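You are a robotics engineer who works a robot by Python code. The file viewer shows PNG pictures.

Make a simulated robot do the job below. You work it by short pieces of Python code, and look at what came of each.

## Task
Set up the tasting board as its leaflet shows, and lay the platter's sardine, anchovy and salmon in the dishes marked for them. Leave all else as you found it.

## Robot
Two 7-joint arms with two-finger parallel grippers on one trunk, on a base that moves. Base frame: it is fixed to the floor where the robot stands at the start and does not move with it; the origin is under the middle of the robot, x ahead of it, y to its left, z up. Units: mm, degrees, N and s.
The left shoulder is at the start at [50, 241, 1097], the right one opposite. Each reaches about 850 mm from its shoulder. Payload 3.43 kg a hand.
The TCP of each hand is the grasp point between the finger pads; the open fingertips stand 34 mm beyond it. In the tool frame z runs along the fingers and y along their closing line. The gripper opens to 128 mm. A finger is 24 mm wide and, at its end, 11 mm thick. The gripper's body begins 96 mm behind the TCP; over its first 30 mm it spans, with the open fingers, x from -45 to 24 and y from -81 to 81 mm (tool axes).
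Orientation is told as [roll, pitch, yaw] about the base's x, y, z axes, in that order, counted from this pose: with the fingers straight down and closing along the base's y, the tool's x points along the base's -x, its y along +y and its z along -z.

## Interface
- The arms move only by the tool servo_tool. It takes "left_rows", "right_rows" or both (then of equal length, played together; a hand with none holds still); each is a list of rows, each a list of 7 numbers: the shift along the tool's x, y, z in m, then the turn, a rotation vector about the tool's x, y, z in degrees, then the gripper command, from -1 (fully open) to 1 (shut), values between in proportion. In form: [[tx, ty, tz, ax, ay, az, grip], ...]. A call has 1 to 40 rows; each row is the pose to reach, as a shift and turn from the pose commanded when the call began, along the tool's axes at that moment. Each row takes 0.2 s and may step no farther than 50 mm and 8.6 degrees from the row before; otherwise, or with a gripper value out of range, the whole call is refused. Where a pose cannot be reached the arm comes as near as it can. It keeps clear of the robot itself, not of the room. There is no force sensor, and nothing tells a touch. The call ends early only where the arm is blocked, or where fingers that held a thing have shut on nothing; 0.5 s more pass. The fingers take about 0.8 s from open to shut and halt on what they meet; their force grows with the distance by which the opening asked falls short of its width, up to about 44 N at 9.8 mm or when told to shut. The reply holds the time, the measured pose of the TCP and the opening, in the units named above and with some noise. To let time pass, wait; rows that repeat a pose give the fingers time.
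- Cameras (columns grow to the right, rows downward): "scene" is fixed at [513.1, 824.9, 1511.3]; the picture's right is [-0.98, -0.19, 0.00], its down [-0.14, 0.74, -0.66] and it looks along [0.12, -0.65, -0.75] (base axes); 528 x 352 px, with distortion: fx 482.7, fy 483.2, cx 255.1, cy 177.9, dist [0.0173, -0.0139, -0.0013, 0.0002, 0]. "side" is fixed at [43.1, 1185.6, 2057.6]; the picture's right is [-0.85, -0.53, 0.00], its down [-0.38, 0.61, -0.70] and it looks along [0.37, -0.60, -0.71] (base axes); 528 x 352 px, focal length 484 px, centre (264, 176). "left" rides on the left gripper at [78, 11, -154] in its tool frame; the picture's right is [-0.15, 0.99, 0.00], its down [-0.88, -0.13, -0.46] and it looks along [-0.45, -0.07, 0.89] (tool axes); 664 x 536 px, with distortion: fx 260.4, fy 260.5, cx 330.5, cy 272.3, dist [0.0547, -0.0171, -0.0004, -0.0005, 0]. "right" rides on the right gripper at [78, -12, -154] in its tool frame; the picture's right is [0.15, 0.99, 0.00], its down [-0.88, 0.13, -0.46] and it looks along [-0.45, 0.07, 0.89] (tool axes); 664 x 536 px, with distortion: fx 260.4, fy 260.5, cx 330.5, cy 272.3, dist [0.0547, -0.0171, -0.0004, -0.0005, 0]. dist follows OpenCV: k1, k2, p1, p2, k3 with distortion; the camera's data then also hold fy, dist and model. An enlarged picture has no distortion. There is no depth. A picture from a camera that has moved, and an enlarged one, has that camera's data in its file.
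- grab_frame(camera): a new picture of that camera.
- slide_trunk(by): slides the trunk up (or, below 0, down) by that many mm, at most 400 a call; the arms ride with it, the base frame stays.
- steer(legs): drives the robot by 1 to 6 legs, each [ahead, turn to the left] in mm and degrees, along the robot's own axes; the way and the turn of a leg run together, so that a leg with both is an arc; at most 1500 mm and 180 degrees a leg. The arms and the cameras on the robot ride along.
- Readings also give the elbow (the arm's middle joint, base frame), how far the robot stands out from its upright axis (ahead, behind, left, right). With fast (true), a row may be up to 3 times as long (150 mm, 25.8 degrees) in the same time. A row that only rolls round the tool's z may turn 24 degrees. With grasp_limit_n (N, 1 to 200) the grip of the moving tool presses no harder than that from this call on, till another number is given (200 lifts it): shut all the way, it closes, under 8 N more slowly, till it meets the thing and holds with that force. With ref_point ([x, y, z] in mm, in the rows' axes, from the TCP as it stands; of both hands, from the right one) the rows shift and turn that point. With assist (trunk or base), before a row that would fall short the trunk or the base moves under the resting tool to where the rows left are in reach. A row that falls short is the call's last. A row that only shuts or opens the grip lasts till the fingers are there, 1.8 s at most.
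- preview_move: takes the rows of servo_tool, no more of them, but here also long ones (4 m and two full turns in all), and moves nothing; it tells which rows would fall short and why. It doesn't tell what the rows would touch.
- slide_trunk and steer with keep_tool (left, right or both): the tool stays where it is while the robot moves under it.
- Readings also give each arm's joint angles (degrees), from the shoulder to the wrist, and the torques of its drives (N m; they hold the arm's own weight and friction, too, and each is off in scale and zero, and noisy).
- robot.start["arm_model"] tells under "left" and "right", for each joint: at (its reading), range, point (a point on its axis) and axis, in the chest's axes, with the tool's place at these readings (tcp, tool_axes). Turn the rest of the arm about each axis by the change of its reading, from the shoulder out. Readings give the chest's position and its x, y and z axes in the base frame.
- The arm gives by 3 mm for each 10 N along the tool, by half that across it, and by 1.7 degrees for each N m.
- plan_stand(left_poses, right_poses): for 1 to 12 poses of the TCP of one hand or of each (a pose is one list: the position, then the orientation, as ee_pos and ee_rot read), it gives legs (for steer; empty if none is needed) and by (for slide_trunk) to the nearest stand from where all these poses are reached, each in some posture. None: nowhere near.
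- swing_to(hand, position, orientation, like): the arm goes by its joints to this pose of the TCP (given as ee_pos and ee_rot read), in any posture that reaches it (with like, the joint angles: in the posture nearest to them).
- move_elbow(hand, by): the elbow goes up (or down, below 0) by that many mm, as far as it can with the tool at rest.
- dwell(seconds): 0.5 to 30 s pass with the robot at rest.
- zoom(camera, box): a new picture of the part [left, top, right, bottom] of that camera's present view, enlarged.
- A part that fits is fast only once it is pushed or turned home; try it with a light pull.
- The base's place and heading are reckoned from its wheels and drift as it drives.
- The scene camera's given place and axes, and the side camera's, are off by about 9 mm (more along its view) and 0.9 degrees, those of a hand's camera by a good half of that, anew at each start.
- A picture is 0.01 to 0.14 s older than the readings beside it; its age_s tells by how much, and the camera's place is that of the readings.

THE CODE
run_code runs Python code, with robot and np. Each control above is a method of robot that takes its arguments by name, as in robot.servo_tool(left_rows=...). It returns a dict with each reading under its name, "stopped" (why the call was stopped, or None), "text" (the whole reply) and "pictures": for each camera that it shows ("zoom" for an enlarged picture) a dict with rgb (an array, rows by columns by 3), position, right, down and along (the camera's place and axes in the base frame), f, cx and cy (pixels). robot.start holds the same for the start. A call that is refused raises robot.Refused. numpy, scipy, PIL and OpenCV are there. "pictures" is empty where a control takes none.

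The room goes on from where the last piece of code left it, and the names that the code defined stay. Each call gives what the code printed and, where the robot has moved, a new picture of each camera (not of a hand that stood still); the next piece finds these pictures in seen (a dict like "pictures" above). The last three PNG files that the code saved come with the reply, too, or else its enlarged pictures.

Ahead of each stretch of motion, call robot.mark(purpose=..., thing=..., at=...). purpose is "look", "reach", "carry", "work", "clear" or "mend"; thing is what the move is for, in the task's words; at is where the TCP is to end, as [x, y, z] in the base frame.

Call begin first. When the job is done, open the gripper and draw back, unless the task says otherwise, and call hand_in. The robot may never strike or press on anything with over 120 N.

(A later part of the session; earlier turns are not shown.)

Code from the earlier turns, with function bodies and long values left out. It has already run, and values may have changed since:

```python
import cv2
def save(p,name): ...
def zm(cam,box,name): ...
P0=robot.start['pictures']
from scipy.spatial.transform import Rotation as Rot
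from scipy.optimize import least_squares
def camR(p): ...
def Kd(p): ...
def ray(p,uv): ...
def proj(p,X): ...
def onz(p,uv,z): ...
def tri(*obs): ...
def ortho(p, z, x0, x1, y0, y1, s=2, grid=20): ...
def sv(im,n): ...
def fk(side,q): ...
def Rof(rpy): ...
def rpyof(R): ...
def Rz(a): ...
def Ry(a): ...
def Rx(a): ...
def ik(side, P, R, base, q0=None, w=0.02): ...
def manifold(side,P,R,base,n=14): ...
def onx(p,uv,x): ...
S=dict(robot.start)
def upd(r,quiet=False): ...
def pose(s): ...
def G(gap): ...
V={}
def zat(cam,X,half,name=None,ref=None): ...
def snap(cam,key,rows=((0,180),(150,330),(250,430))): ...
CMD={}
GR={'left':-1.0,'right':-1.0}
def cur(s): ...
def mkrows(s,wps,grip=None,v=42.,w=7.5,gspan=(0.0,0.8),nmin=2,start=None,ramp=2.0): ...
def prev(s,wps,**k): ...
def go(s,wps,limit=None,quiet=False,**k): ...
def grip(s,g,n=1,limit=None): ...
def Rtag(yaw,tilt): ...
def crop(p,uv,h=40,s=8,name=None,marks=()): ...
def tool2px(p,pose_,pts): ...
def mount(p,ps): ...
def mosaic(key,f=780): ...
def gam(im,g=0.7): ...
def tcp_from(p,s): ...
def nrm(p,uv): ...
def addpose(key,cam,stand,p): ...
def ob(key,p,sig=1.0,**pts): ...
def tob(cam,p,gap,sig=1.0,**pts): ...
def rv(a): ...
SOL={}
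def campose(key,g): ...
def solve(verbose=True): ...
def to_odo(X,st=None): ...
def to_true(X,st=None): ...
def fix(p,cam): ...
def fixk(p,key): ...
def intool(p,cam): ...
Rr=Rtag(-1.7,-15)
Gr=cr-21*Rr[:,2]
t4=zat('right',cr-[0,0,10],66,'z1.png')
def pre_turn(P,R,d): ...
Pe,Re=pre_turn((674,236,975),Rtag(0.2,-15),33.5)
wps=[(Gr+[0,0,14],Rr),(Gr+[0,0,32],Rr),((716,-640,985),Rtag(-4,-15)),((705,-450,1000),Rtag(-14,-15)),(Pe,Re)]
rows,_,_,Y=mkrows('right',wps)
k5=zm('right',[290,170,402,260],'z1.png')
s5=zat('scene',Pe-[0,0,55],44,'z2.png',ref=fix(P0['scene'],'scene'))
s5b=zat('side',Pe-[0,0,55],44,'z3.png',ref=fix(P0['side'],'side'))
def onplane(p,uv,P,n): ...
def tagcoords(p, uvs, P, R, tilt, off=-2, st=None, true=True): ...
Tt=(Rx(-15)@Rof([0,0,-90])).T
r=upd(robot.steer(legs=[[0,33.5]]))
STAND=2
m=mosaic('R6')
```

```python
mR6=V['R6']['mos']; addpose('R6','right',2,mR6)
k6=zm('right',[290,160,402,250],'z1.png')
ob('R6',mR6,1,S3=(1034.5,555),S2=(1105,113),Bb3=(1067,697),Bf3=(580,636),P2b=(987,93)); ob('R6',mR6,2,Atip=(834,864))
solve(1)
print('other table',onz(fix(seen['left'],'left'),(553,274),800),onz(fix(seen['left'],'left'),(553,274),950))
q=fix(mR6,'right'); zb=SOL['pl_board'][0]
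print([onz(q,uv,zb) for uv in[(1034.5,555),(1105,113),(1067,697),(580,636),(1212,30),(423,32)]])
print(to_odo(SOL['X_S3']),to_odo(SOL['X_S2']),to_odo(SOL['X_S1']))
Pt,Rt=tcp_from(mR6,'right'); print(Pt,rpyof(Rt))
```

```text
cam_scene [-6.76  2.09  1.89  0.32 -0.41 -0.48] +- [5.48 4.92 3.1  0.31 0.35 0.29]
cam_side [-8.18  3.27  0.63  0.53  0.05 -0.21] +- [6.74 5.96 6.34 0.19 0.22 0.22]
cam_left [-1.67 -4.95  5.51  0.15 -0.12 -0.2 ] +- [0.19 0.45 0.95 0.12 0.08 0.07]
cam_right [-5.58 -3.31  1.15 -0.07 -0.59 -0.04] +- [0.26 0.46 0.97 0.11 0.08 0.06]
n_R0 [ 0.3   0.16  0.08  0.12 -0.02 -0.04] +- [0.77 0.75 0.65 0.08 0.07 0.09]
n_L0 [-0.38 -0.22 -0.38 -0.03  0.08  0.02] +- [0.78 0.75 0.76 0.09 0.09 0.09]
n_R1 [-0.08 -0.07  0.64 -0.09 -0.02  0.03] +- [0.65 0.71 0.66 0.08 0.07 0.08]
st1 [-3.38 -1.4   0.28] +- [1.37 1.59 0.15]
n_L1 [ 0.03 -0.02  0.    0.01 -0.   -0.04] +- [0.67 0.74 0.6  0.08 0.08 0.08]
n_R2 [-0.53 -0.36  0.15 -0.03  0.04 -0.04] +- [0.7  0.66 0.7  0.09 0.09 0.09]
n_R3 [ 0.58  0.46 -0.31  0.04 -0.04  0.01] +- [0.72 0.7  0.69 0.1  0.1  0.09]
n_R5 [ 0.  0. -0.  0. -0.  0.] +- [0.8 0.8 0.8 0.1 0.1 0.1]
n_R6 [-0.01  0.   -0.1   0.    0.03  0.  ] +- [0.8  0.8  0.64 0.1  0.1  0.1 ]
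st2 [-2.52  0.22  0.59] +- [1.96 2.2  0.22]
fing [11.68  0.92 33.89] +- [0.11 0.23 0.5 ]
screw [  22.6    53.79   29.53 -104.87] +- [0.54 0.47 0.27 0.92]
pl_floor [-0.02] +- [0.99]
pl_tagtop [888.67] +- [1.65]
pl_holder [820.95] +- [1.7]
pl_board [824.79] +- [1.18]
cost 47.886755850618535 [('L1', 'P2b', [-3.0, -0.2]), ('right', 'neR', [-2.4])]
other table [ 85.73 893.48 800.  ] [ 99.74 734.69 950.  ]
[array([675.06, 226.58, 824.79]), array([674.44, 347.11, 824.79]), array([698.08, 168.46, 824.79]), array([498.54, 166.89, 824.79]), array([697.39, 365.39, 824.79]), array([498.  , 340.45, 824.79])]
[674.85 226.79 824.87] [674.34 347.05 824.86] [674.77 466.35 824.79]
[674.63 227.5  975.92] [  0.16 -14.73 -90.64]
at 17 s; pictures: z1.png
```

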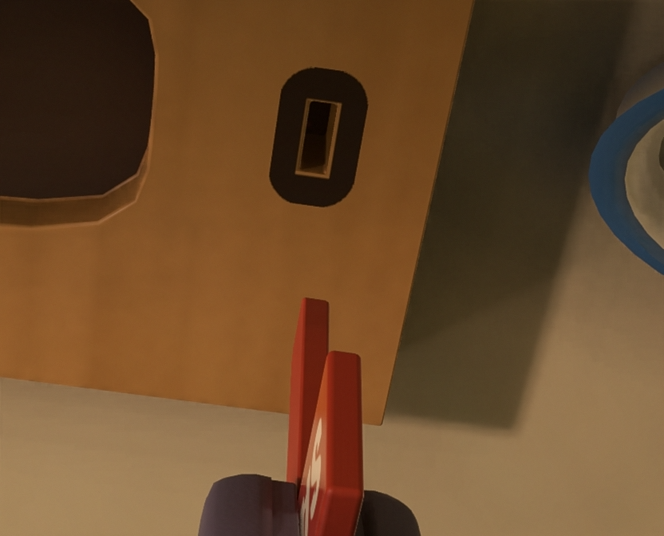

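```python
def fit_tag(p,tilt,top,bot,tip,prior=(-5.4,-7.3)):
    q=intool(p,'right'); T=(Rx(tilt)@Rof([0,0,-90])).T
    def pts(x,L): return (np.array(L,float)@(Rx(x[3])@Ry(x[4])).T+x[:3])@T.T
    def f(x): return np.r_[(proj(q,pts(x,[[0,28.8,-0.2],[0,28.8,-28.8],[0,4.5,-85]]))-np.array([top,bot,tip])).ravel()/1.5,x[0]/0.4,(x[1]-prior[0])/0.8,(x[2]-prior[1])/1.0,x[3]/0.7,x[4]/0.5]
    s=least_squares(f,[0,prior[0],prior[1],0,0]); print('tag fit',s.x,s.fun[:6]); return pts(s.x,[[0,0,-85]])[0],s.x
tipT,xf=fit_tag(k5,-15,(346,433),(344,294),(316,241)); print(tipT,Rt@tipT)
q=fix(k6,'right'); sc=np.array([onz(q,uv,zb) for uv in[(306,98),(342,102),(330,179),(295,175)]]); print(sc,sc.mean(0))
CMD['right']=(Pt,Rt)
Rs=Rtag(0.25,-15-xf[3]); slot=sc.mean(0); H=slot+[0,0,5]-Rs@tipT; print(H)
robot.mark(purpose='carry',thing='salmon tag',at=(H-[0,0,23]).tolist())
r=go('right',[(H,Rs)],v=25)
k7=zm('right',[290,160,402,250],'z1.png'); print(tcp_from(k7,'right')[0],rpyof(tcp_from(k7,'right')[1]))
s7=zat('scene',SOL['X_S3']+[0,0,15],44,'z2.png',ref=fix(P0['scene'],'scene'))
s7b=zat('side',SOL['X_S3']+[0,0,15],44,'z3.png',ref=fix(P0['side'],'side'))
```

```text
tag fit [ 0.14 -6.28 -6.7  -0.14 -0.03] [-0.39  0.49  0.48 -1.05 -0.21  0.31]
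[17.47  0.19 90.25] [  0.37  -6.05 -91.72]
[[671.58 233.66 824.79]
 [678.13 233.86 824.79]
 [678.37 219.14 824.79]
 [671.77 218.97 824.79]] [674.96 226.41 824.79]
[674.75 232.67 921.5 ]
right 4 rows; t 17.9 pos [676.3 234.1 922.4] err [1.55 1.43 0.9 ] rot [0.1, -15.0, -89.5] roterr [-0.14 -0.1   0.28] gap 3.0 
 q [108.5, 20.6, -109.9, 76.4, -69.2, 96.8, 3.1] tq [16.69, 1.25, 3.99, -1.27, -0.2, 0.06, 0.02] chest [205.1, 18.1, 1097.7] base [204.6, 20.2, 42.4]
[675.55 232.37 921.8 ] [  0.16 -15.02 -89.55]
at 18 s; pictures: scene, right, side, z1.png, z2.png, z3.png
```

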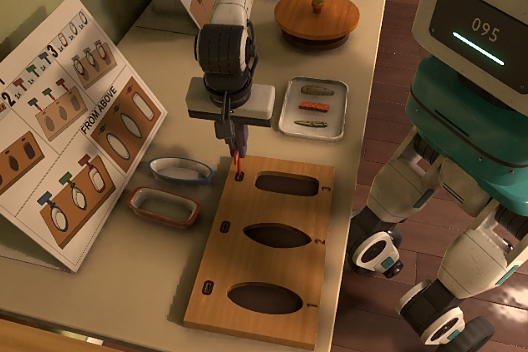

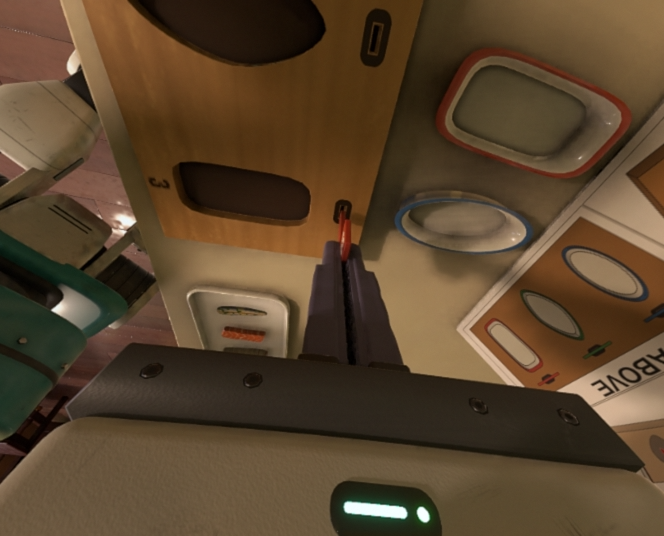

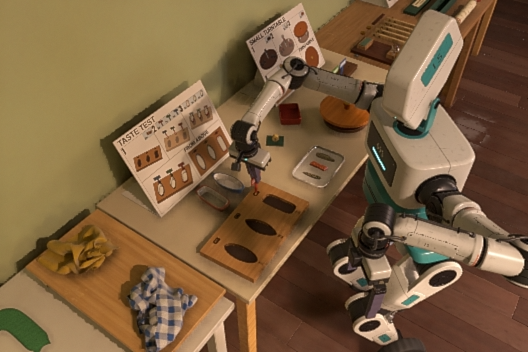

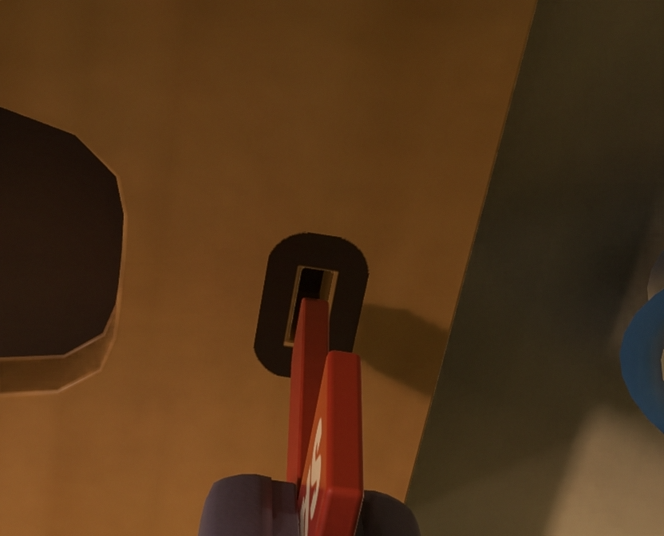

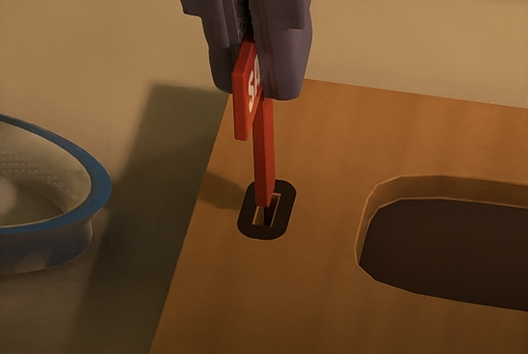

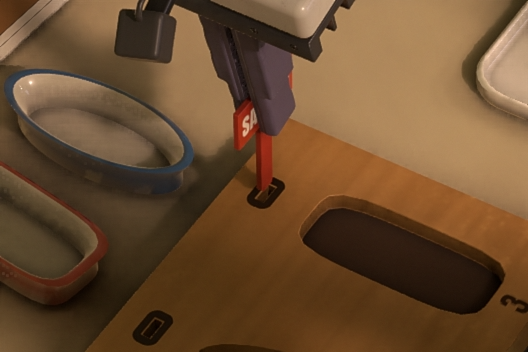

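```python
def slot_offset(p,nl,nr,fl,tipT):
    q=fix(p,'right'); P,R=tcp_from(p,'right'); a,b=[onz(q,uv,zb) for uv in(nl,nr)]
    c=(a+b)/2-[0,7.35,0]; tip=P+R@tipT
    print('corners',a,b,onz(q,fl,zb) if fl else None,'slot-tip',c-tip); return c-tip
d=slot_offset(k7,(297,265),(338,270),(284,345),tipT)
def overlay(p,cam,Sx,d,h=30,s=10):
    q=fix(p,cam); Q=Rz(0.8); tip=Sx-d
    m=proj(q,[Sx+Q@np.array([a*3.3,b*7.35,0]) for a in(-1,1) for b in(-1,1)]+[tip+Q@np.array(v) for v in[(-2,4.5,0),(2,4.5,0),(-2,-4.5,0)]])
    return crop(p,m[:4].mean(0),h,s,marks=m)
sv(np.hstack([overlay(s7,'scene',SOL['X_S3'],d,40,9),overlay(s7b,'side',SOL['X_S3'],d,24,15)]),'z1.png')
```

```text
corners [672.53 232.95 824.79] [679.02 233.18 824.79] [672.84 218.53 824.79] slot-tip [-0.28 -0.14 -5.33]
at 18 s; pictures: z1.png
```

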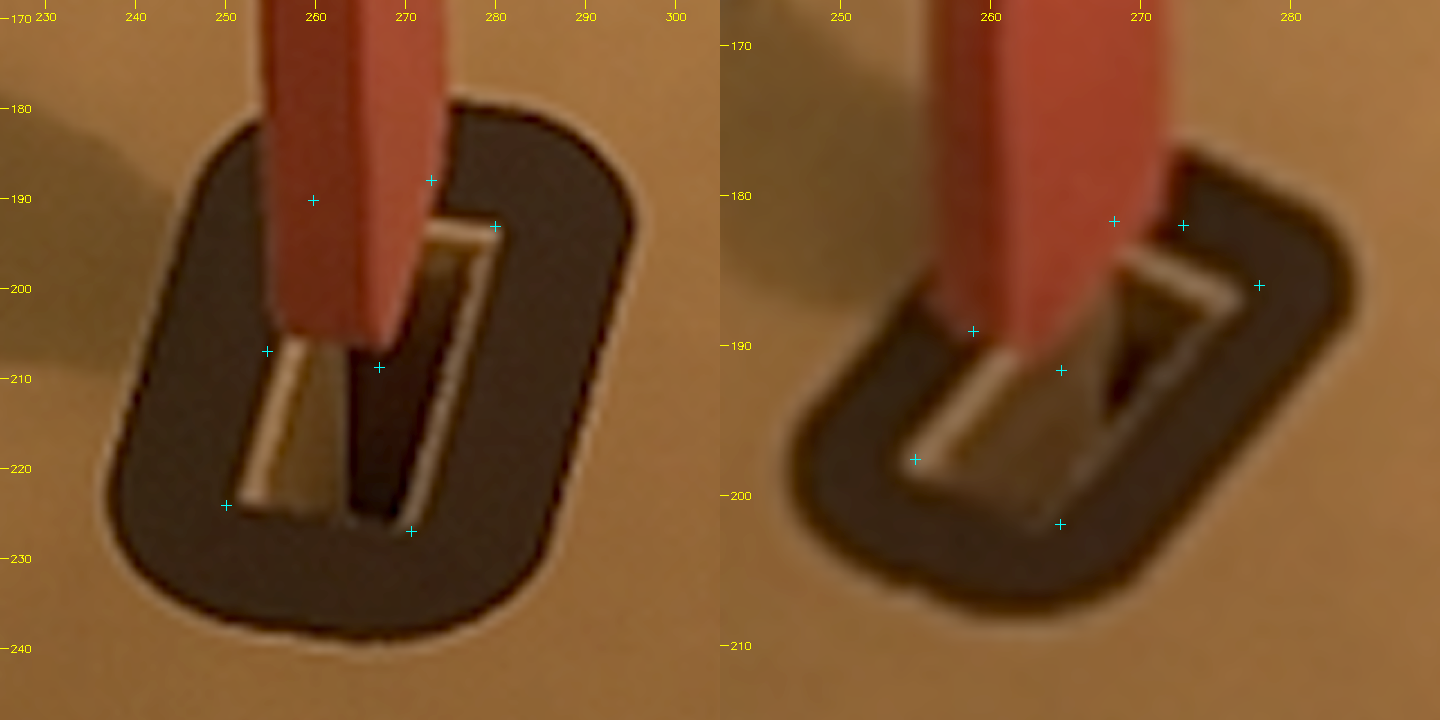

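```python
def jac(side,q):
    p,R,_=fk(side,q); J=np.zeros((6,7))
    for i in range(7):
        qq=np.array(q,float); qq[i]+=0.01; p2,R2,_=fk(side,qq); J[:3,i]=(p2-p)/1000/np.radians(0.01); J[3:,i]=Rot.from_matrix(R2@R.T).as_rotvec()/np.radians(0.01)
    return J
def force(side,tq0):
    J=jac(side,S[side+'_joint angles'])[:3]; F=np.linalg.lstsq(J.T,np.array(S[side+'_joint torques'])-np.array(tq0),rcond=None)[0]
    return Rz(S['robot x, y, heading'][2])@F
tq0=list(S['right_joint torques'])
robot.mark(purpose='work',thing='salmon tag',at=(H-[0,0,24]).tolist())
r=go('right',[(H+[-0.2,0,-24],Rs)],v=8)
print('F',force('right',tq0))
k8=zm('right',[290,160,402,250],'z1.png'); print(tcp_from(k8,'right')[0])
s8=zat('scene',SOL['X_S3']+[0,0,15],44,'z2.png',ref=fix(P0['scene'],'scene'))
```

```text
right 5 rows; t 19.1 pos [675.2 232.8 896.9] err [ 0.65  0.13 -0.6 ] rot [0.1, -15.3, -89.7] roterr [-0.44 -0.1   0.08] gap 3.0 
 q [106.2, 20.4, -110.8, 76.7, -70.6, 94.8, 3.7] tq [16.96, 0.48, 4.69, -1.41, -0.12, -0.64, -0.1] chest [205.2, 18.0, 1097.7] base [204.6, 20.2, 42.4]
F [-0.41  2.87 -0.19]
[674.86 234.03 896.76]
at 19 s; pictures: scene, right, side, z1.png, z2.png
```

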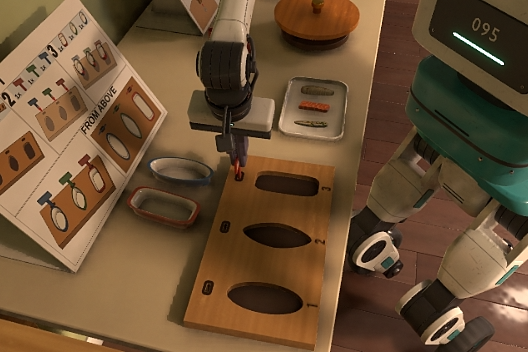

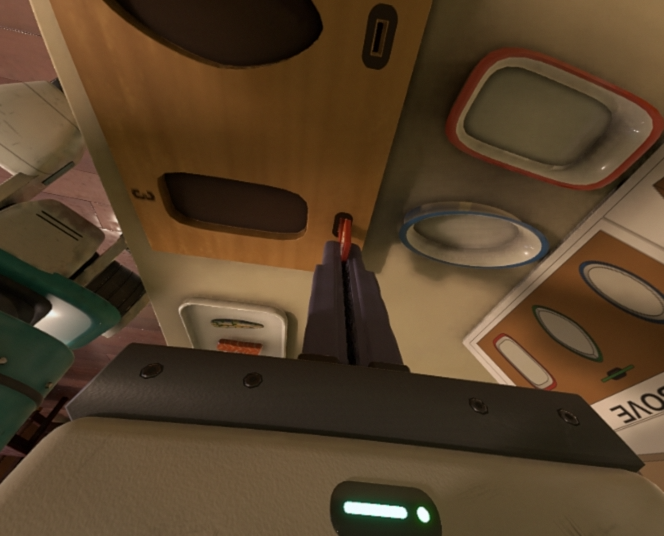

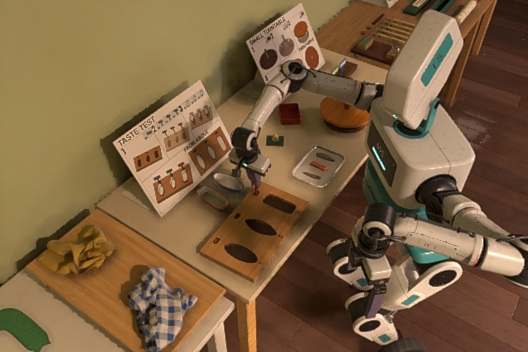

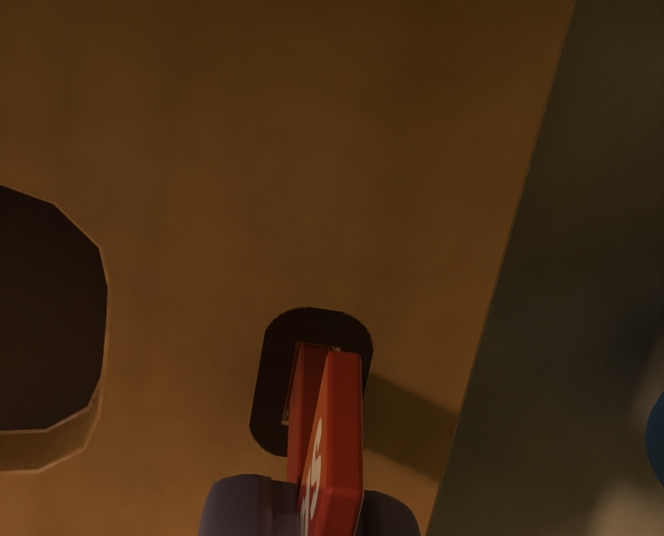

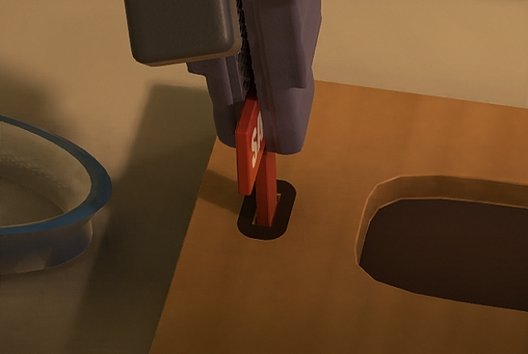

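```python
robot.mark(purpose='work',thing='salmon tag',at=(H-[0,0,27]).tolist())
r=go('right',[(H+[-0.2,-0.7,-33],Rs)],v=6)
print('F',force('right',tq0))
k9=zm('right',[290,160,402,250],'z1.png'); print(tcp_from(k9,'right')[0])
s9=zat('scene',SOL['X_S3']+[0,0,15],44,'z2.png',ref=fix(P0['scene'],'scene'))
```

```text
right 3 rows; t 20.0 pos [675.5 233.6 895.1] err [0.95 1.63 6.6 ] rot [0.3, -15.1, -89.7] roterr [-0.24 -0.29  0.13] gap 3.0 
 q [106.0, 20.5, -110.8, 76.9, -70.9, 94.5, 3.8] tq [8.99, -0.21, 1.6, -0.37, -0.17, -1.84, -0.03] chest [203.0, 17.5, 1097.3] base [204.6, 20.2, 42.4]
F [ -0.75   4.51 -17.76]
[674.28 232.96 896.09]
at 20 s; pictures: scene, side, z1.png, z2.png
```

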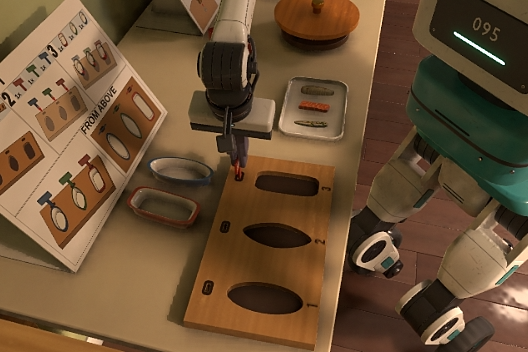

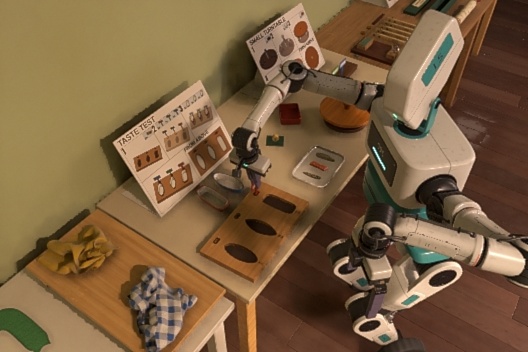

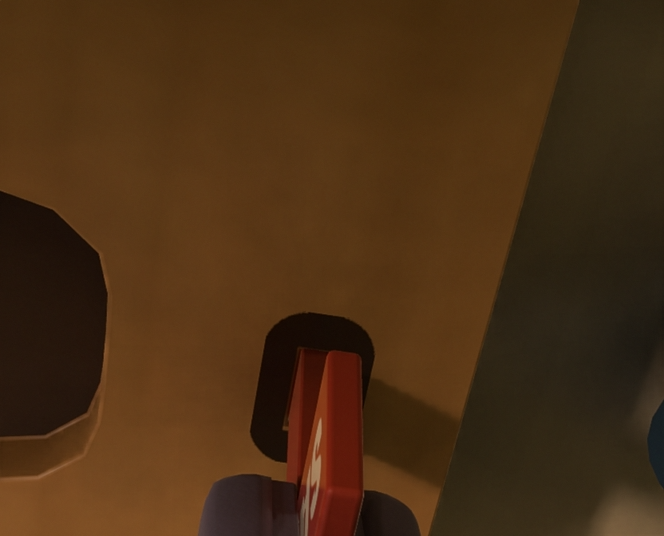

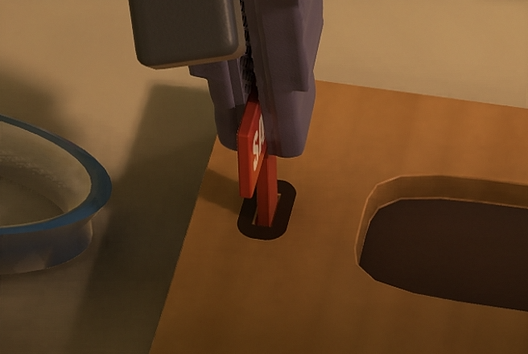

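```python
robot.mark(purpose='work',thing='salmon tag',at=(H-[0,0,23]).tolist())
r=go('right',[(H+[-0.2,-0.7,-23],Rs)],v=8)
print('F',force('right',tq0))
k10=zm('right',[290,160,402,250],'z1.png'); print(tcp_from(k10,'right')[0])
s10=zat('scene',SOL['X_S3']+[0,0,15],44,'z2.png',ref=fix(P0['scene'],'scene'))
def shift(a,b,box):
    l,t,r_,bt=box; A=cv2.cvtColor(np.asarray(a['rgb']).astype(np.uint8),cv2.COLOR_RGB2GRAY).astype(np.float32); B=cv2.cvtColor(np.asarray(b['rgb']).astype(np.uint8),cv2.COLOR_RGB2GRAY).astype(np.float32)
    m=cv2.matchTemplate(B,A[t:bt,l:r_],cv2.TM_CCOEFF_NORMED); _,mx,_,(x,y)=cv2.minMaxLoc(m)
    sub=lambda a,b,c:0.5*(a-c)/(a-2*b+c)
    try: return round(float(x-l+sub(*m[y,x-1:x+2])),2),round(float(y-t+sub(*m[y-1:y+2,x])),2),round(mx,2)
    except Exception: return x-l,y-t,mx
for nm,k,s in(('in',k8,s8),('pull',k10,s10)):
    print(nm,'hand',shift(k9,k,(245,300,380,342)),'scene tag',shift(s9,s,(215,10,330,160)),'board',shift(s9,s,(345,165,500,310)))
```

```text
right 3 rows; t 20.9 pos [676.5 232.2 898.2] err [ 1.95  0.23 -0.3 ] rot [0.1, -15.0, -89.6] roterr [-0.14 -0.1   0.18] gap 3.0 
 q [106.3, 20.8, -110.6, 77.2, -70.7, 94.6, 3.8] tq [17.57, 1.34, 4.55, -1.63, -0.17, -0.08, -0.02] chest [203.5, 17.7, 1097.1] base [204.6, 20.2, 42.4]
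F [0.42 0.82 1.65]
[674.49 232.41 897.05]
in hand (-1.14, -5.28, 1.0) scene tag (-1.67, -2.95, 0.97) board (-0.0, -0.02, 1.0)
pull hand (0.01, -7.14, 1.0) scene tag (-0.97, -5.11, 0.98) board (-0.04, -0.03, 1.0)
at 21 s; pictures: scene, side, z1.png, z2.png
```

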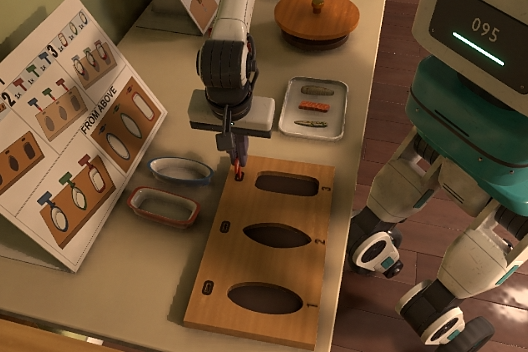

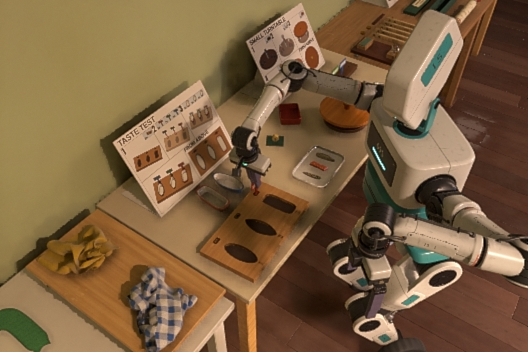

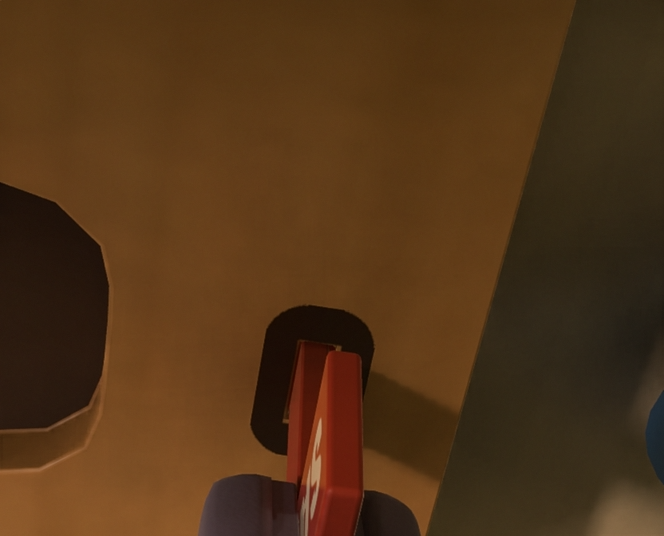

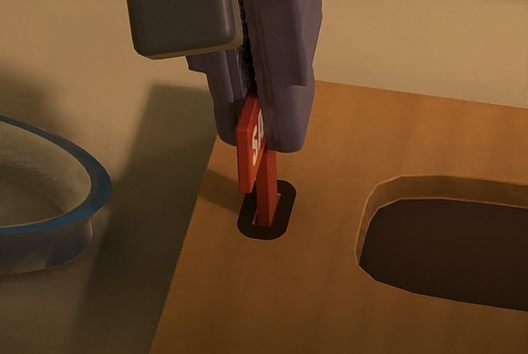

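```python
def cropg(p,uv,h,s,g,marks=()):
    q=dict(p); q['rgb']=gam(p['rgb'],g); return crop(q,uv,h,s,marks=marks)
q=fix(k6,'right'); c=sc.mean(0)
m=proj(q,[c+[a*2.2,-6.2,-dz] for a in(-1,1) for dz in(0,5,10,15,20,25)])
A=cropg(k6,(318,138),50,8,0.6,m)
k10b=zm('right',[325,0,437,90],'z2.png')
B=cropg(k10b,(330,250),200,2,0.6)
sv(np.hstack([A,B]),'z1.png')
print(k10b['f'])
```

```text
1585.9
at 21 s; pictures: z2.png, z1.png
```

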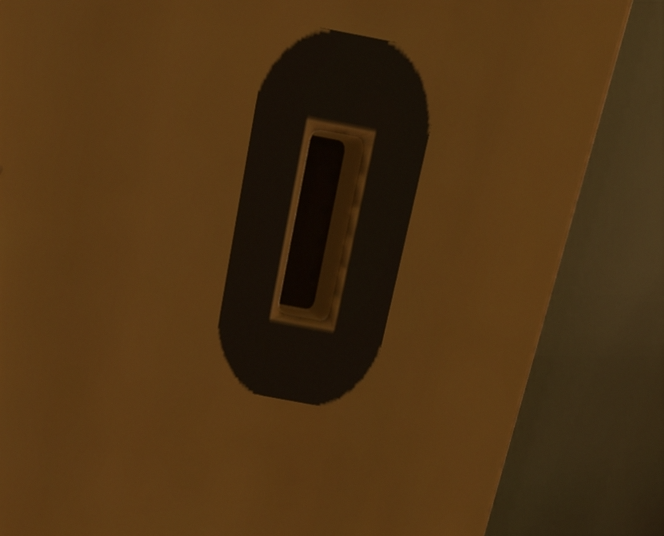

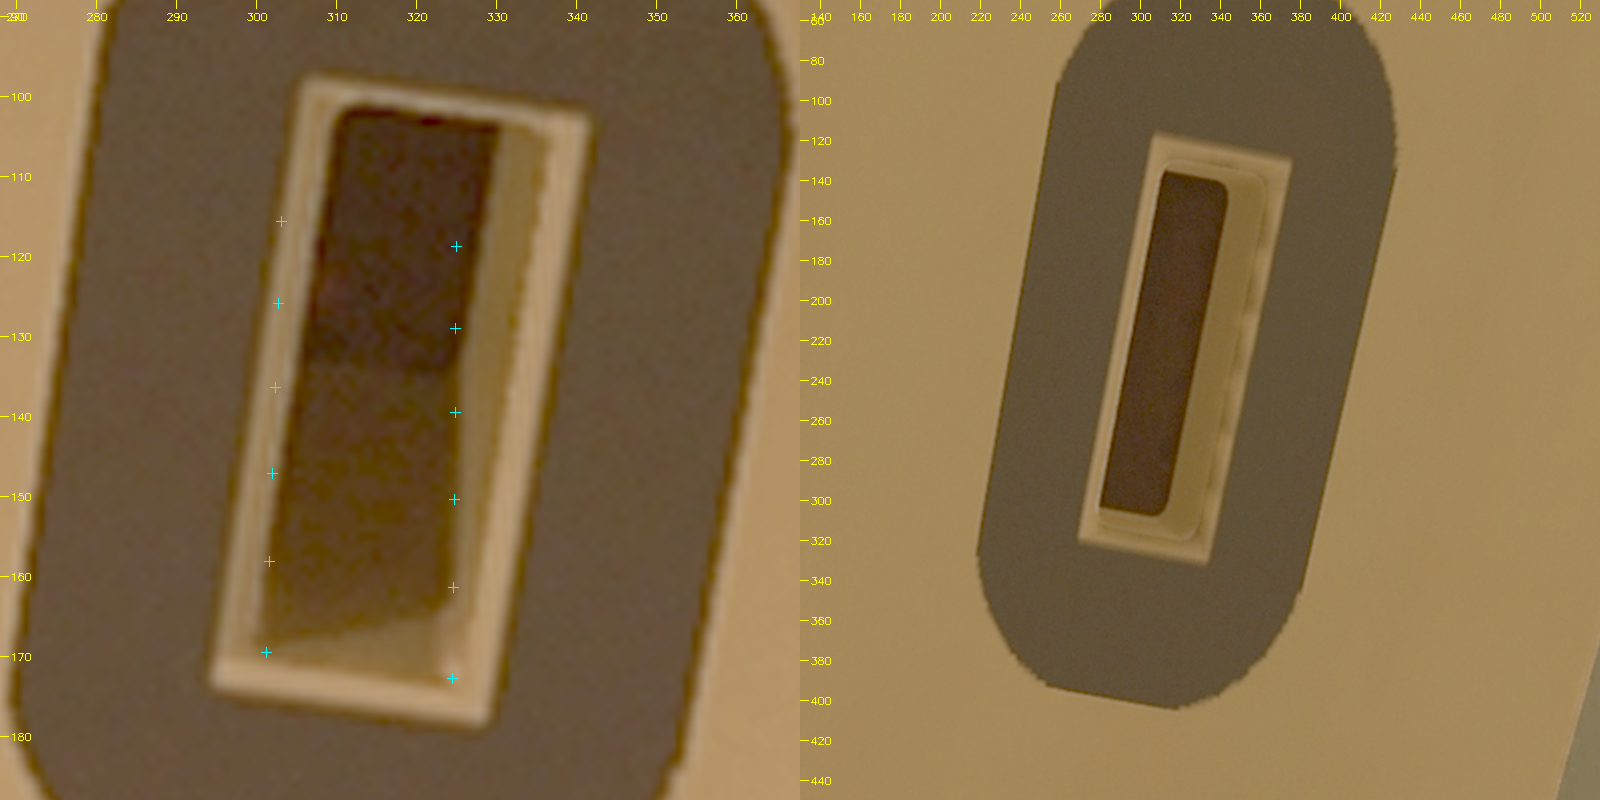

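```python
robot.mark(purpose='work',thing='salmon tag',at=(H-[0,0,19.5]).tolist())
r=go('right',[(H+[-0.2,-0.7,-19.5],Rs)],v=8)
print('F',force('right',tq0))
k11=zm('right',[290,160,402,250],'z1.png'); print(tcp_from(k11,'right')[0])
s11=zat('scene',SOL['X_S3']+[0,0,15],44,'z2.png',ref=fix(P0['scene'],'scene'))
print('hand',shift(k9,k11,(245,300,380,342)),'scene tag',shift(s9,s11,(215,10,330,160)),'board',shift(s9,s11,(345,165,500,310)))
```

```text
right 2 rows; t 21.5 pos [676.1 233.4 901.6] err [ 1.55  1.43 -0.4 ] rot [0.1, -15.3, -89.6] roterr [-0.44 -0.1   0.18] gap 3.0 
 q [106.5, 20.6, -110.4, 76.9, -70.5, 95.2, 3.7] tq [17.26, 0.17, 4.89, -1.82, 0.0, -0.32, -0.08] chest [203.5, 17.6, 1097.3] base [204.6, 20.2, 42.4]
F [-0.57  3.    0.67]
[675.37 232.39 901.81]
hand (0.33, -18.9, 1.0) scene tag (-1, -10, 0.9394674301147461) board (-0.04, -0.03, 1.0)
at 22 s; pictures: scene, right, side, z1.png, z2.png
```

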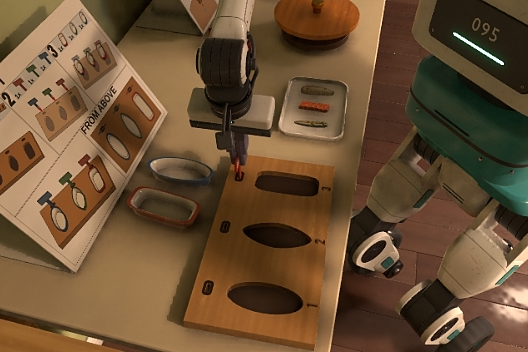

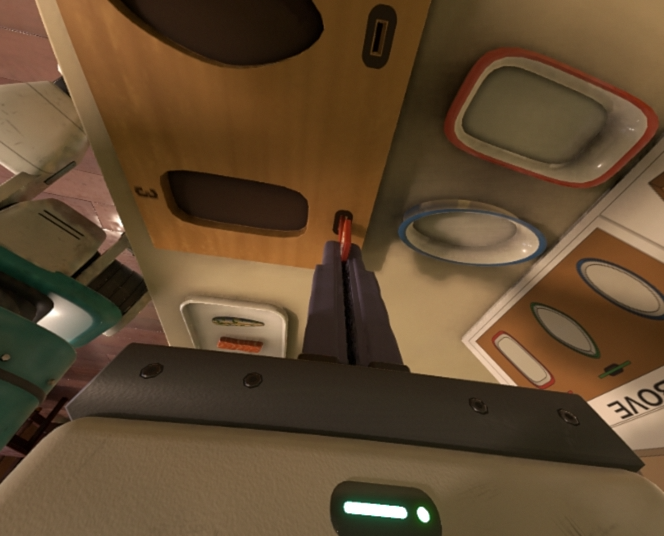

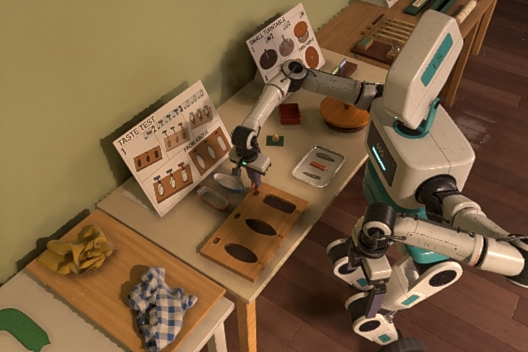

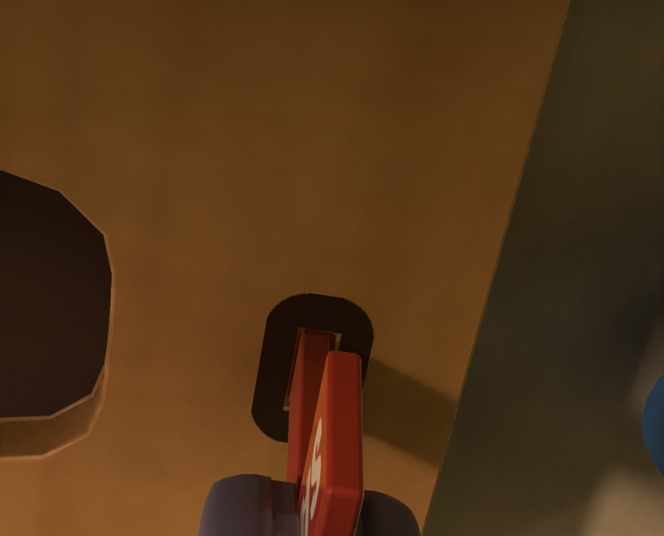

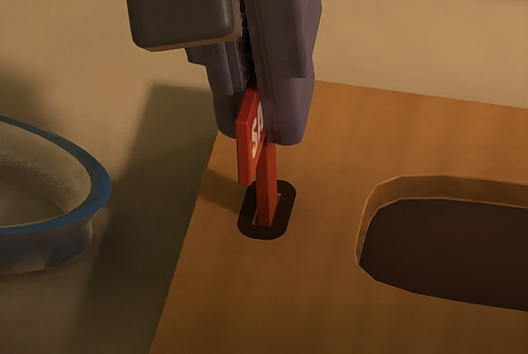

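```python
def raw(s,pts,R=None,grips=None,limit=None):
    P0_,R0_=cur(s); R=R0_ if R is None else R; rv_=Rot.from_matrix(R0_.T@R).as_rotvec(degrees=True)
    rows=[[*map(float,R0_.T@(np.array(p)-P0_)/1000),*map(float,rv_),float(GR[s] if grips is None else grips[i])] for i,p in enumerate(pts)]
    kw={s+'_rows':rows}
    if limit: kw['grasp_limit_n']=limit
    r=upd(robot.servo_tool(**kw),quiet=True); GR[s]=rows[-1][6]
    if r.get('stopped'): CMD.pop(s,None); print(r['text'])
    else: CMD[s]=(np.array(pts[-1],float),R)
    P,Rm=pose(s); print(s,'t',S['time_s'],'pos',P,'err',P-pts[-1],'roterr',Rot.from_matrix(Rm@R.T).as_rotvec(degrees=True),'gap',S[s+'_finger_gap'],'tq',S[s+'_joint torques'])
    return r
robot.mark(purpose='work',thing='salmon tag',at=(H-[0,0,25.5]).tolist())
r=raw('right',[H+[-0.1,-1.0,z] for z in(-10,-1,0,-5,-12,-20,-27,-33,-37.5)])
print('F',force('right',tq0))
k12=zm('right',[290,160,402,250],'z1.png'); print(tcp_from(k12,'right')[0])
s12=zat('scene',SOL['X_S3']+[0,0,15],44,'z2.png',ref=fix(P0['scene'],'scene'))
print('hand',shift(k9,k12,(245,300,380,342)),'scene tag',shift(s9,s12,(230,110,262,200)),'board',shift(s9,s12,(345,165,500,310)))
```

```text
right t 23.8 pos [676.6 233.5 896. ] err [ 1.95  1.83 12.  ] roterr [-0.44 -0.48 -0.02] gap 3.0 tq [4.83, 0.61, -0.31, -0.02, 0.12, -2.36, -0.1]
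F [ -0.01   3.57 -26.45]
[675.4  232.35 894.43]
hand (-4.11, -2.44, 1.0) scene tag (-1.37, -1.04, 0.95) board (0.0, 0.0, 1.0)
at 24 s; pictures: scene, right, side, z1.png, z2.png
```

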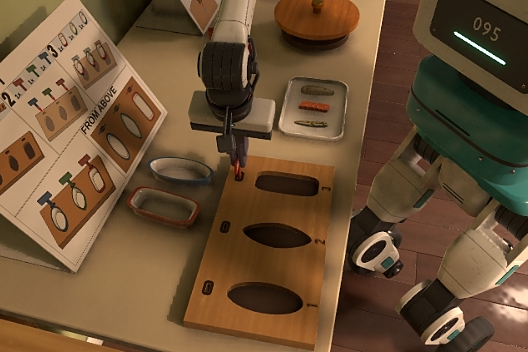

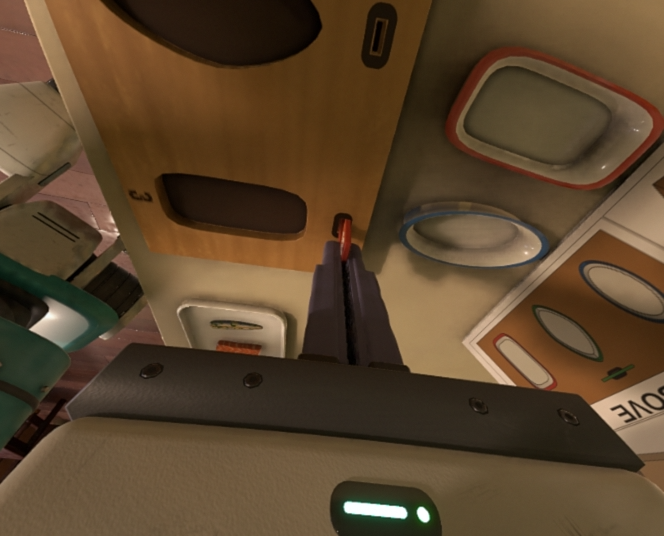

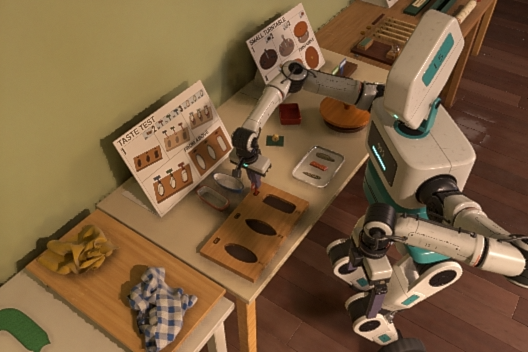

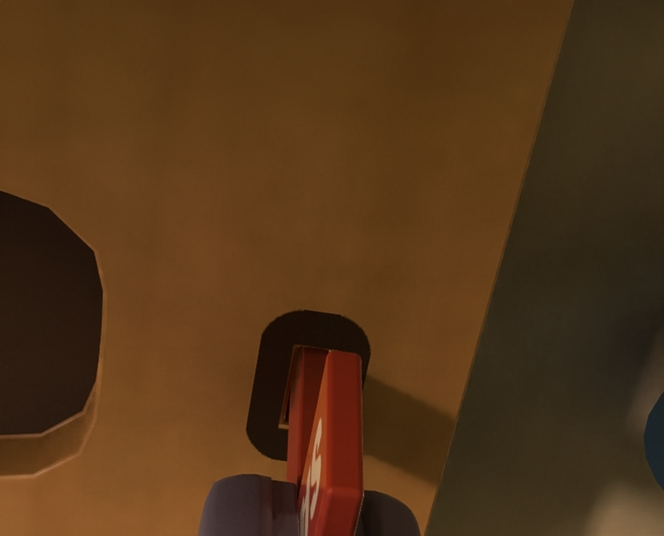

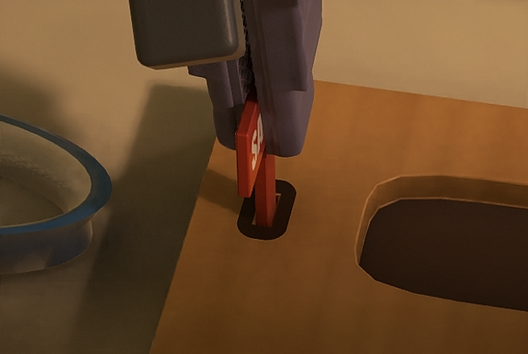

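```python
robot.mark(purpose='work',thing='salmon tag',at=(H-[0,0,24]).tolist())
r=raw('right',[H+[-0.1,-1.0,z] for z in(-30,-26,-24)])
print('F',force('right',tq0))
k13=zm('right',[290,160,402,250],'a.png'); print(tcp_from(k13,'right')[0])
s13=zat('scene',SOL['X_S3']+[0,0,15],44,'a.png',ref=fix(P0['scene'],'scene'))
for nm,k,s in(('in',k8,s8),('pull',k10,s10),('pull2',k11,s11),('press2',k12,s12),('now',k13,s13)):
    print(nm,'hand',shift(k9,k,(245,300,380,342)),'tag in hand',shift(k9,k,(305,400,362,520)),'scene tag',shift(s9,s,(230,110,262,200)),'board',shift(s9,s,(345,165,500,310)))
```

```text
right t 24.8 pos [676.8 232.2 898.7] err [2.15 0.53 1.2 ] roterr [0.06 0.1  0.02] gap 3.0 tq [17.17, 0.65, 4.53, -1.42, -0.09, 0.22, -0.02]
F [-0.79  0.67  1.22]
[675.99 232.64 897.22]
in hand (-1.14, -5.28, 1.0) tag in hand (-0.02, -0.08, 1.0) scene tag (-1.37, -3.24, 0.95) board (-0.0, -0.02, 1.0)
pull hand (0.01, -7.14, 1.0) tag in hand (0.0, -0.01, 1.0) scene tag (-0.84, -4.89, 0.97) board (-0.04, -0.03, 1.0)
pull2 hand (0.33, -18.9, 1.0) tag in hand (0.0, 0.01, 1.0) scene tag (-1.12, -12.57, 0.94) board (-0.04, -0.03, 1.0)
press2 hand (-4.11, -2.44, 1.0) tag in hand (-0.01, -0.03, 1.0) scene tag (-1.37, -1.04, 0.95) board (0.0, 0.0, 1.0)
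now hand (-4.01, -7.42, 0.99) tag in hand (-0.0, -0.06, 1.0) scene tag (-3.13, -5.45, 0.97) board (0.0, -0.01, 1.0)
at 25 s; pictures: scene, side, a.png
```

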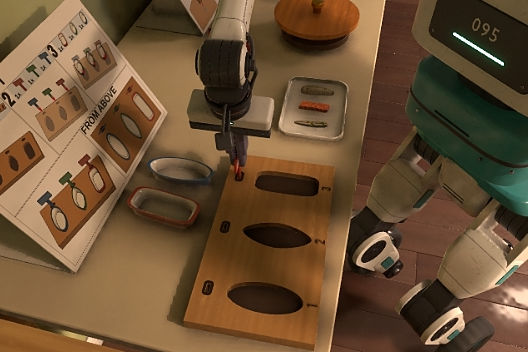

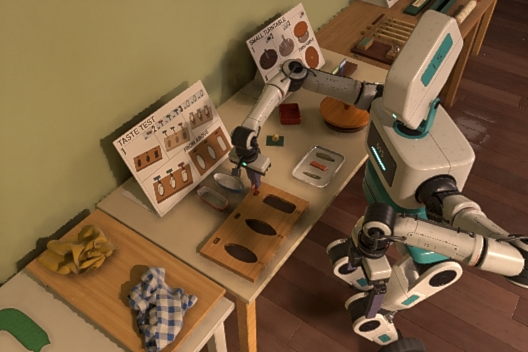

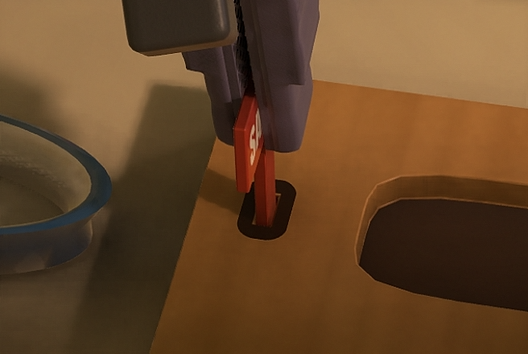

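```python
robot.mark(purpose='work',thing='salmon tag',at=(H-[0,0,25.5]).tolist())
r=raw('right',[H+[-0.4,-1.0,z] for z in(-13,-2,0,-6,-14,-22,-28,-32,-32,-28)])
print('F',force('right',tq0))
k14=zm('right',[290,160,402,250],'a.png')
s14=zat('scene',SOL['X_S3']+[0,0,15],44,'z1.png',ref=fix(P0['scene'],'scene'))
print('hand',shift(k9,k14,(245,300,380,342)),'scene tag',shift(s9,s14,(230,110,262,200)))
if abs(shift(s9,s14,(230,110,262,200))[1])<3:
    robot.mark(purpose='clear',thing='salmon tag',at=(H+[0,0,20]).tolist())
    r=grip('right',G(30))
    k15=zm('right',[290,190,402,280],'z2.png')
    s15=zat('scene',SOL['X_S3']+[0,0,15],44,'z3.png',ref=fix(P0['scene'],'scene'))
    print('scene tag',shift(s14,s15,(230,130,258,200)))
```

```text
right t 27.1 pos [676.6 232.7 895.7] err [2.25 1.03 2.2 ] roterr [-0.14 -0.    0.05] gap 3.0 tq [14.07, 0.75, 2.99, -0.51, -0.09, -0.64, 0.06]
F [-0.85  0.89 -5.97]
hand (-0.12, -1.2, 1.0) scene tag (-0.72, -0.78, 0.96)
right gap 29.9 pos [675.9, 232.0, 893.2] [0.0, -15.0, -89.7] stopped None tq [17.15, 1.38, 4.63, -1.45, -0.05, 0.03, -0.05]
scene tag (-0.01, -0.62, 0.86)
at 28 s; pictures: scene, right, side, z1.png, z2.png, z3.png
```

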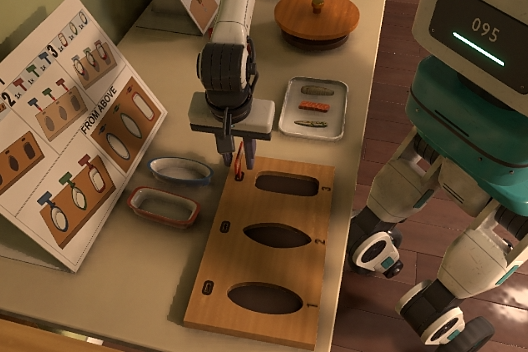

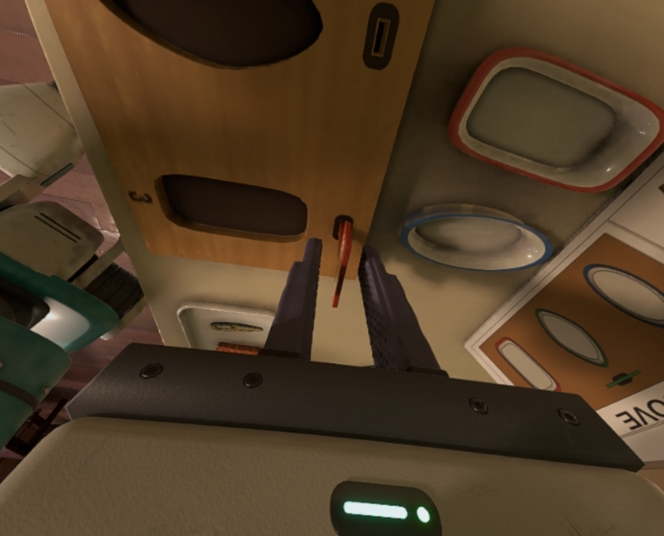

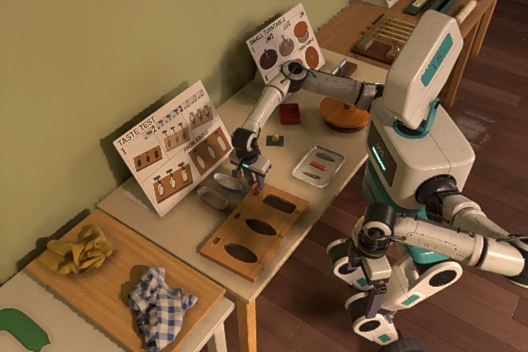

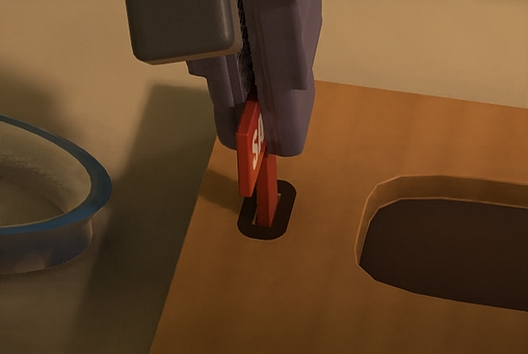

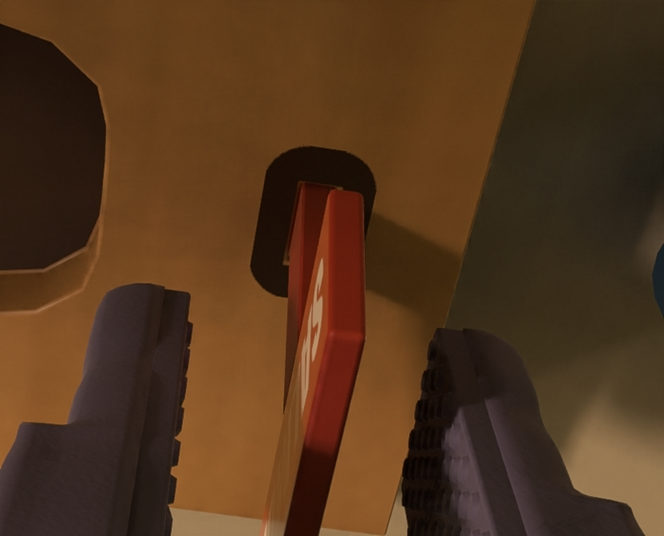

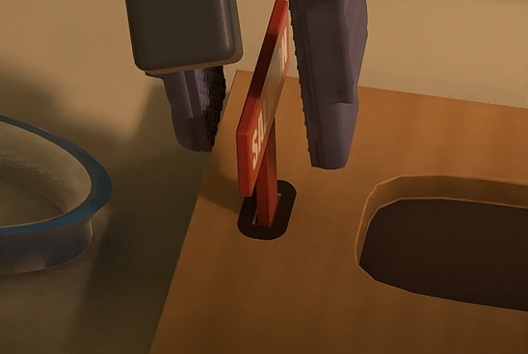

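```python
def ok(r): return r['text'].startswith('every row')
cg=to_odo((SOL['X_Tgn']+SOL['X_Tgf'])/2)-[0,0,13]; print(cg)
Rg=Rtag(-2.2,-9); Gg=cg-21*Rg[:,2]
P,_=cur('right')
wps=[(P+[0,0,40],Rs),((690,130,970),None),((725,-150,975),Rtag(-1,-12)),((740,-440,968),Rg),(Gg-42*Rg[:,2],Rg)]
r=prev('right',wps+[(Gg,Rg)],grip=G(36))
if ok(r):
    robot.mark(purpose='reach',thing='anchovy tag',at=Gg.tolist())
    r=go('right',wps,grip=G(36))
    t16=zat('right',cg,56,'z1.png'); print(tcp_from(t16,'right')[0],rpyof(tcp_from(t16,'right')[1]),rpyof(Rg))
    t16b=zm('right',[280,260,392,350],'z2.png')
    g16=zat('right',(535,-610,830),100,'z3.png')
```

```text
[ 741.85 -535.68  875.67]
23 right hand would fall short: row 11, 12, 13, 14, 15, 16, 17, 18, 19, 20, 21, 22, 23 (row 11: joint 3, 6 at its end (1 is at the shoulder); short by 14.0 mm and 0.0 degrees; another posture of the arm reaches the last pose; with assist the robot looks for a place from which the rows are in reach)
at 28 s; pictures: scene, side
```

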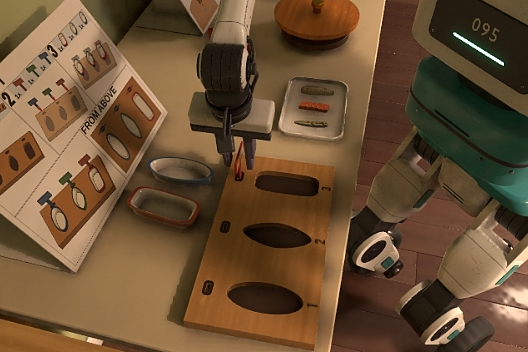

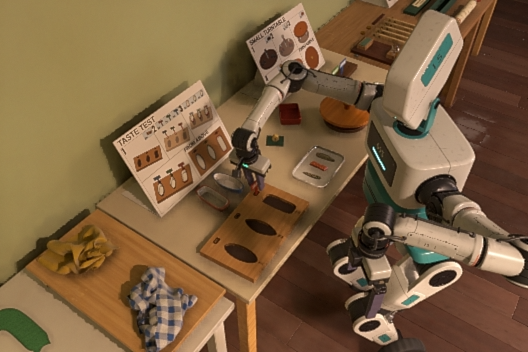

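```python
def trial(name,wps,dz=0):
    w=[(np.array(p,float)-[0,0,dz],R) for p,R in wps]
    rows,_,_,Y=mkrows('right',w,v=80,w=15); r=robot.preview_move(right_rows=rows); print(name,dz,len(rows),r['text'][:230])
S2o=to_odo(SOL['X_S2'])
for dz in (0,75):
  for xm,zm_,pit in ((730,965,0),(790,960,0),(800,965,-12)):
    Rm=Ry(pit)@Rtag(-1,-10)
    out=[(P+[0,0,40+dz/2],Rs),((700,130,965),None),((xm,-150,zm_),Rm),((745,-440,962),Rg),(Gg-42*Rg[:,2],Rg),(Gg,Rg)]
    back=[(Gg+[0,0,40],Rg),((750,-440,975),Rg),((xm,-150,975),Rm),((640,150,975),Rg),((640,280,965),Rg),(S2o+[0,3,97],Rg),(S2o+[0,3,62],Rg)]
    trial((xm,zm_,pit),out+back,dz)
```

```text
(730, 965, 0) 0 25 right hand would fall short: row 6, 7, 8, 9, 10, 11, 12, 13, 14, 15, 16, 17, 18 (row 6: joint 6 at its end (1 is at the shoulder); short by 16.0 mm and 0.0 degrees; another posture of the arm reaches the last pose; with assist the
(790, 960, 0) 0 26 right hand would fall short: row 7, 8, 9, 10, 11, 12, 13, 14, 15, 16, 17, 18 (row 7: joint 6 at its end (1 is at the shoulder); short by 39.0 mm and 0.0 degrees; another posture of the arm reaches the last pose; with assist the ro
(800, 965, -12) 0 26 every row is in reach
(730, 965, 0) 75 25 every row is in reach
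(790, 960, 0) 75 25 every row is in reach
(800, 965, -12) 75 26 every row is in reach
at 28 s; pictures: scene, side
```

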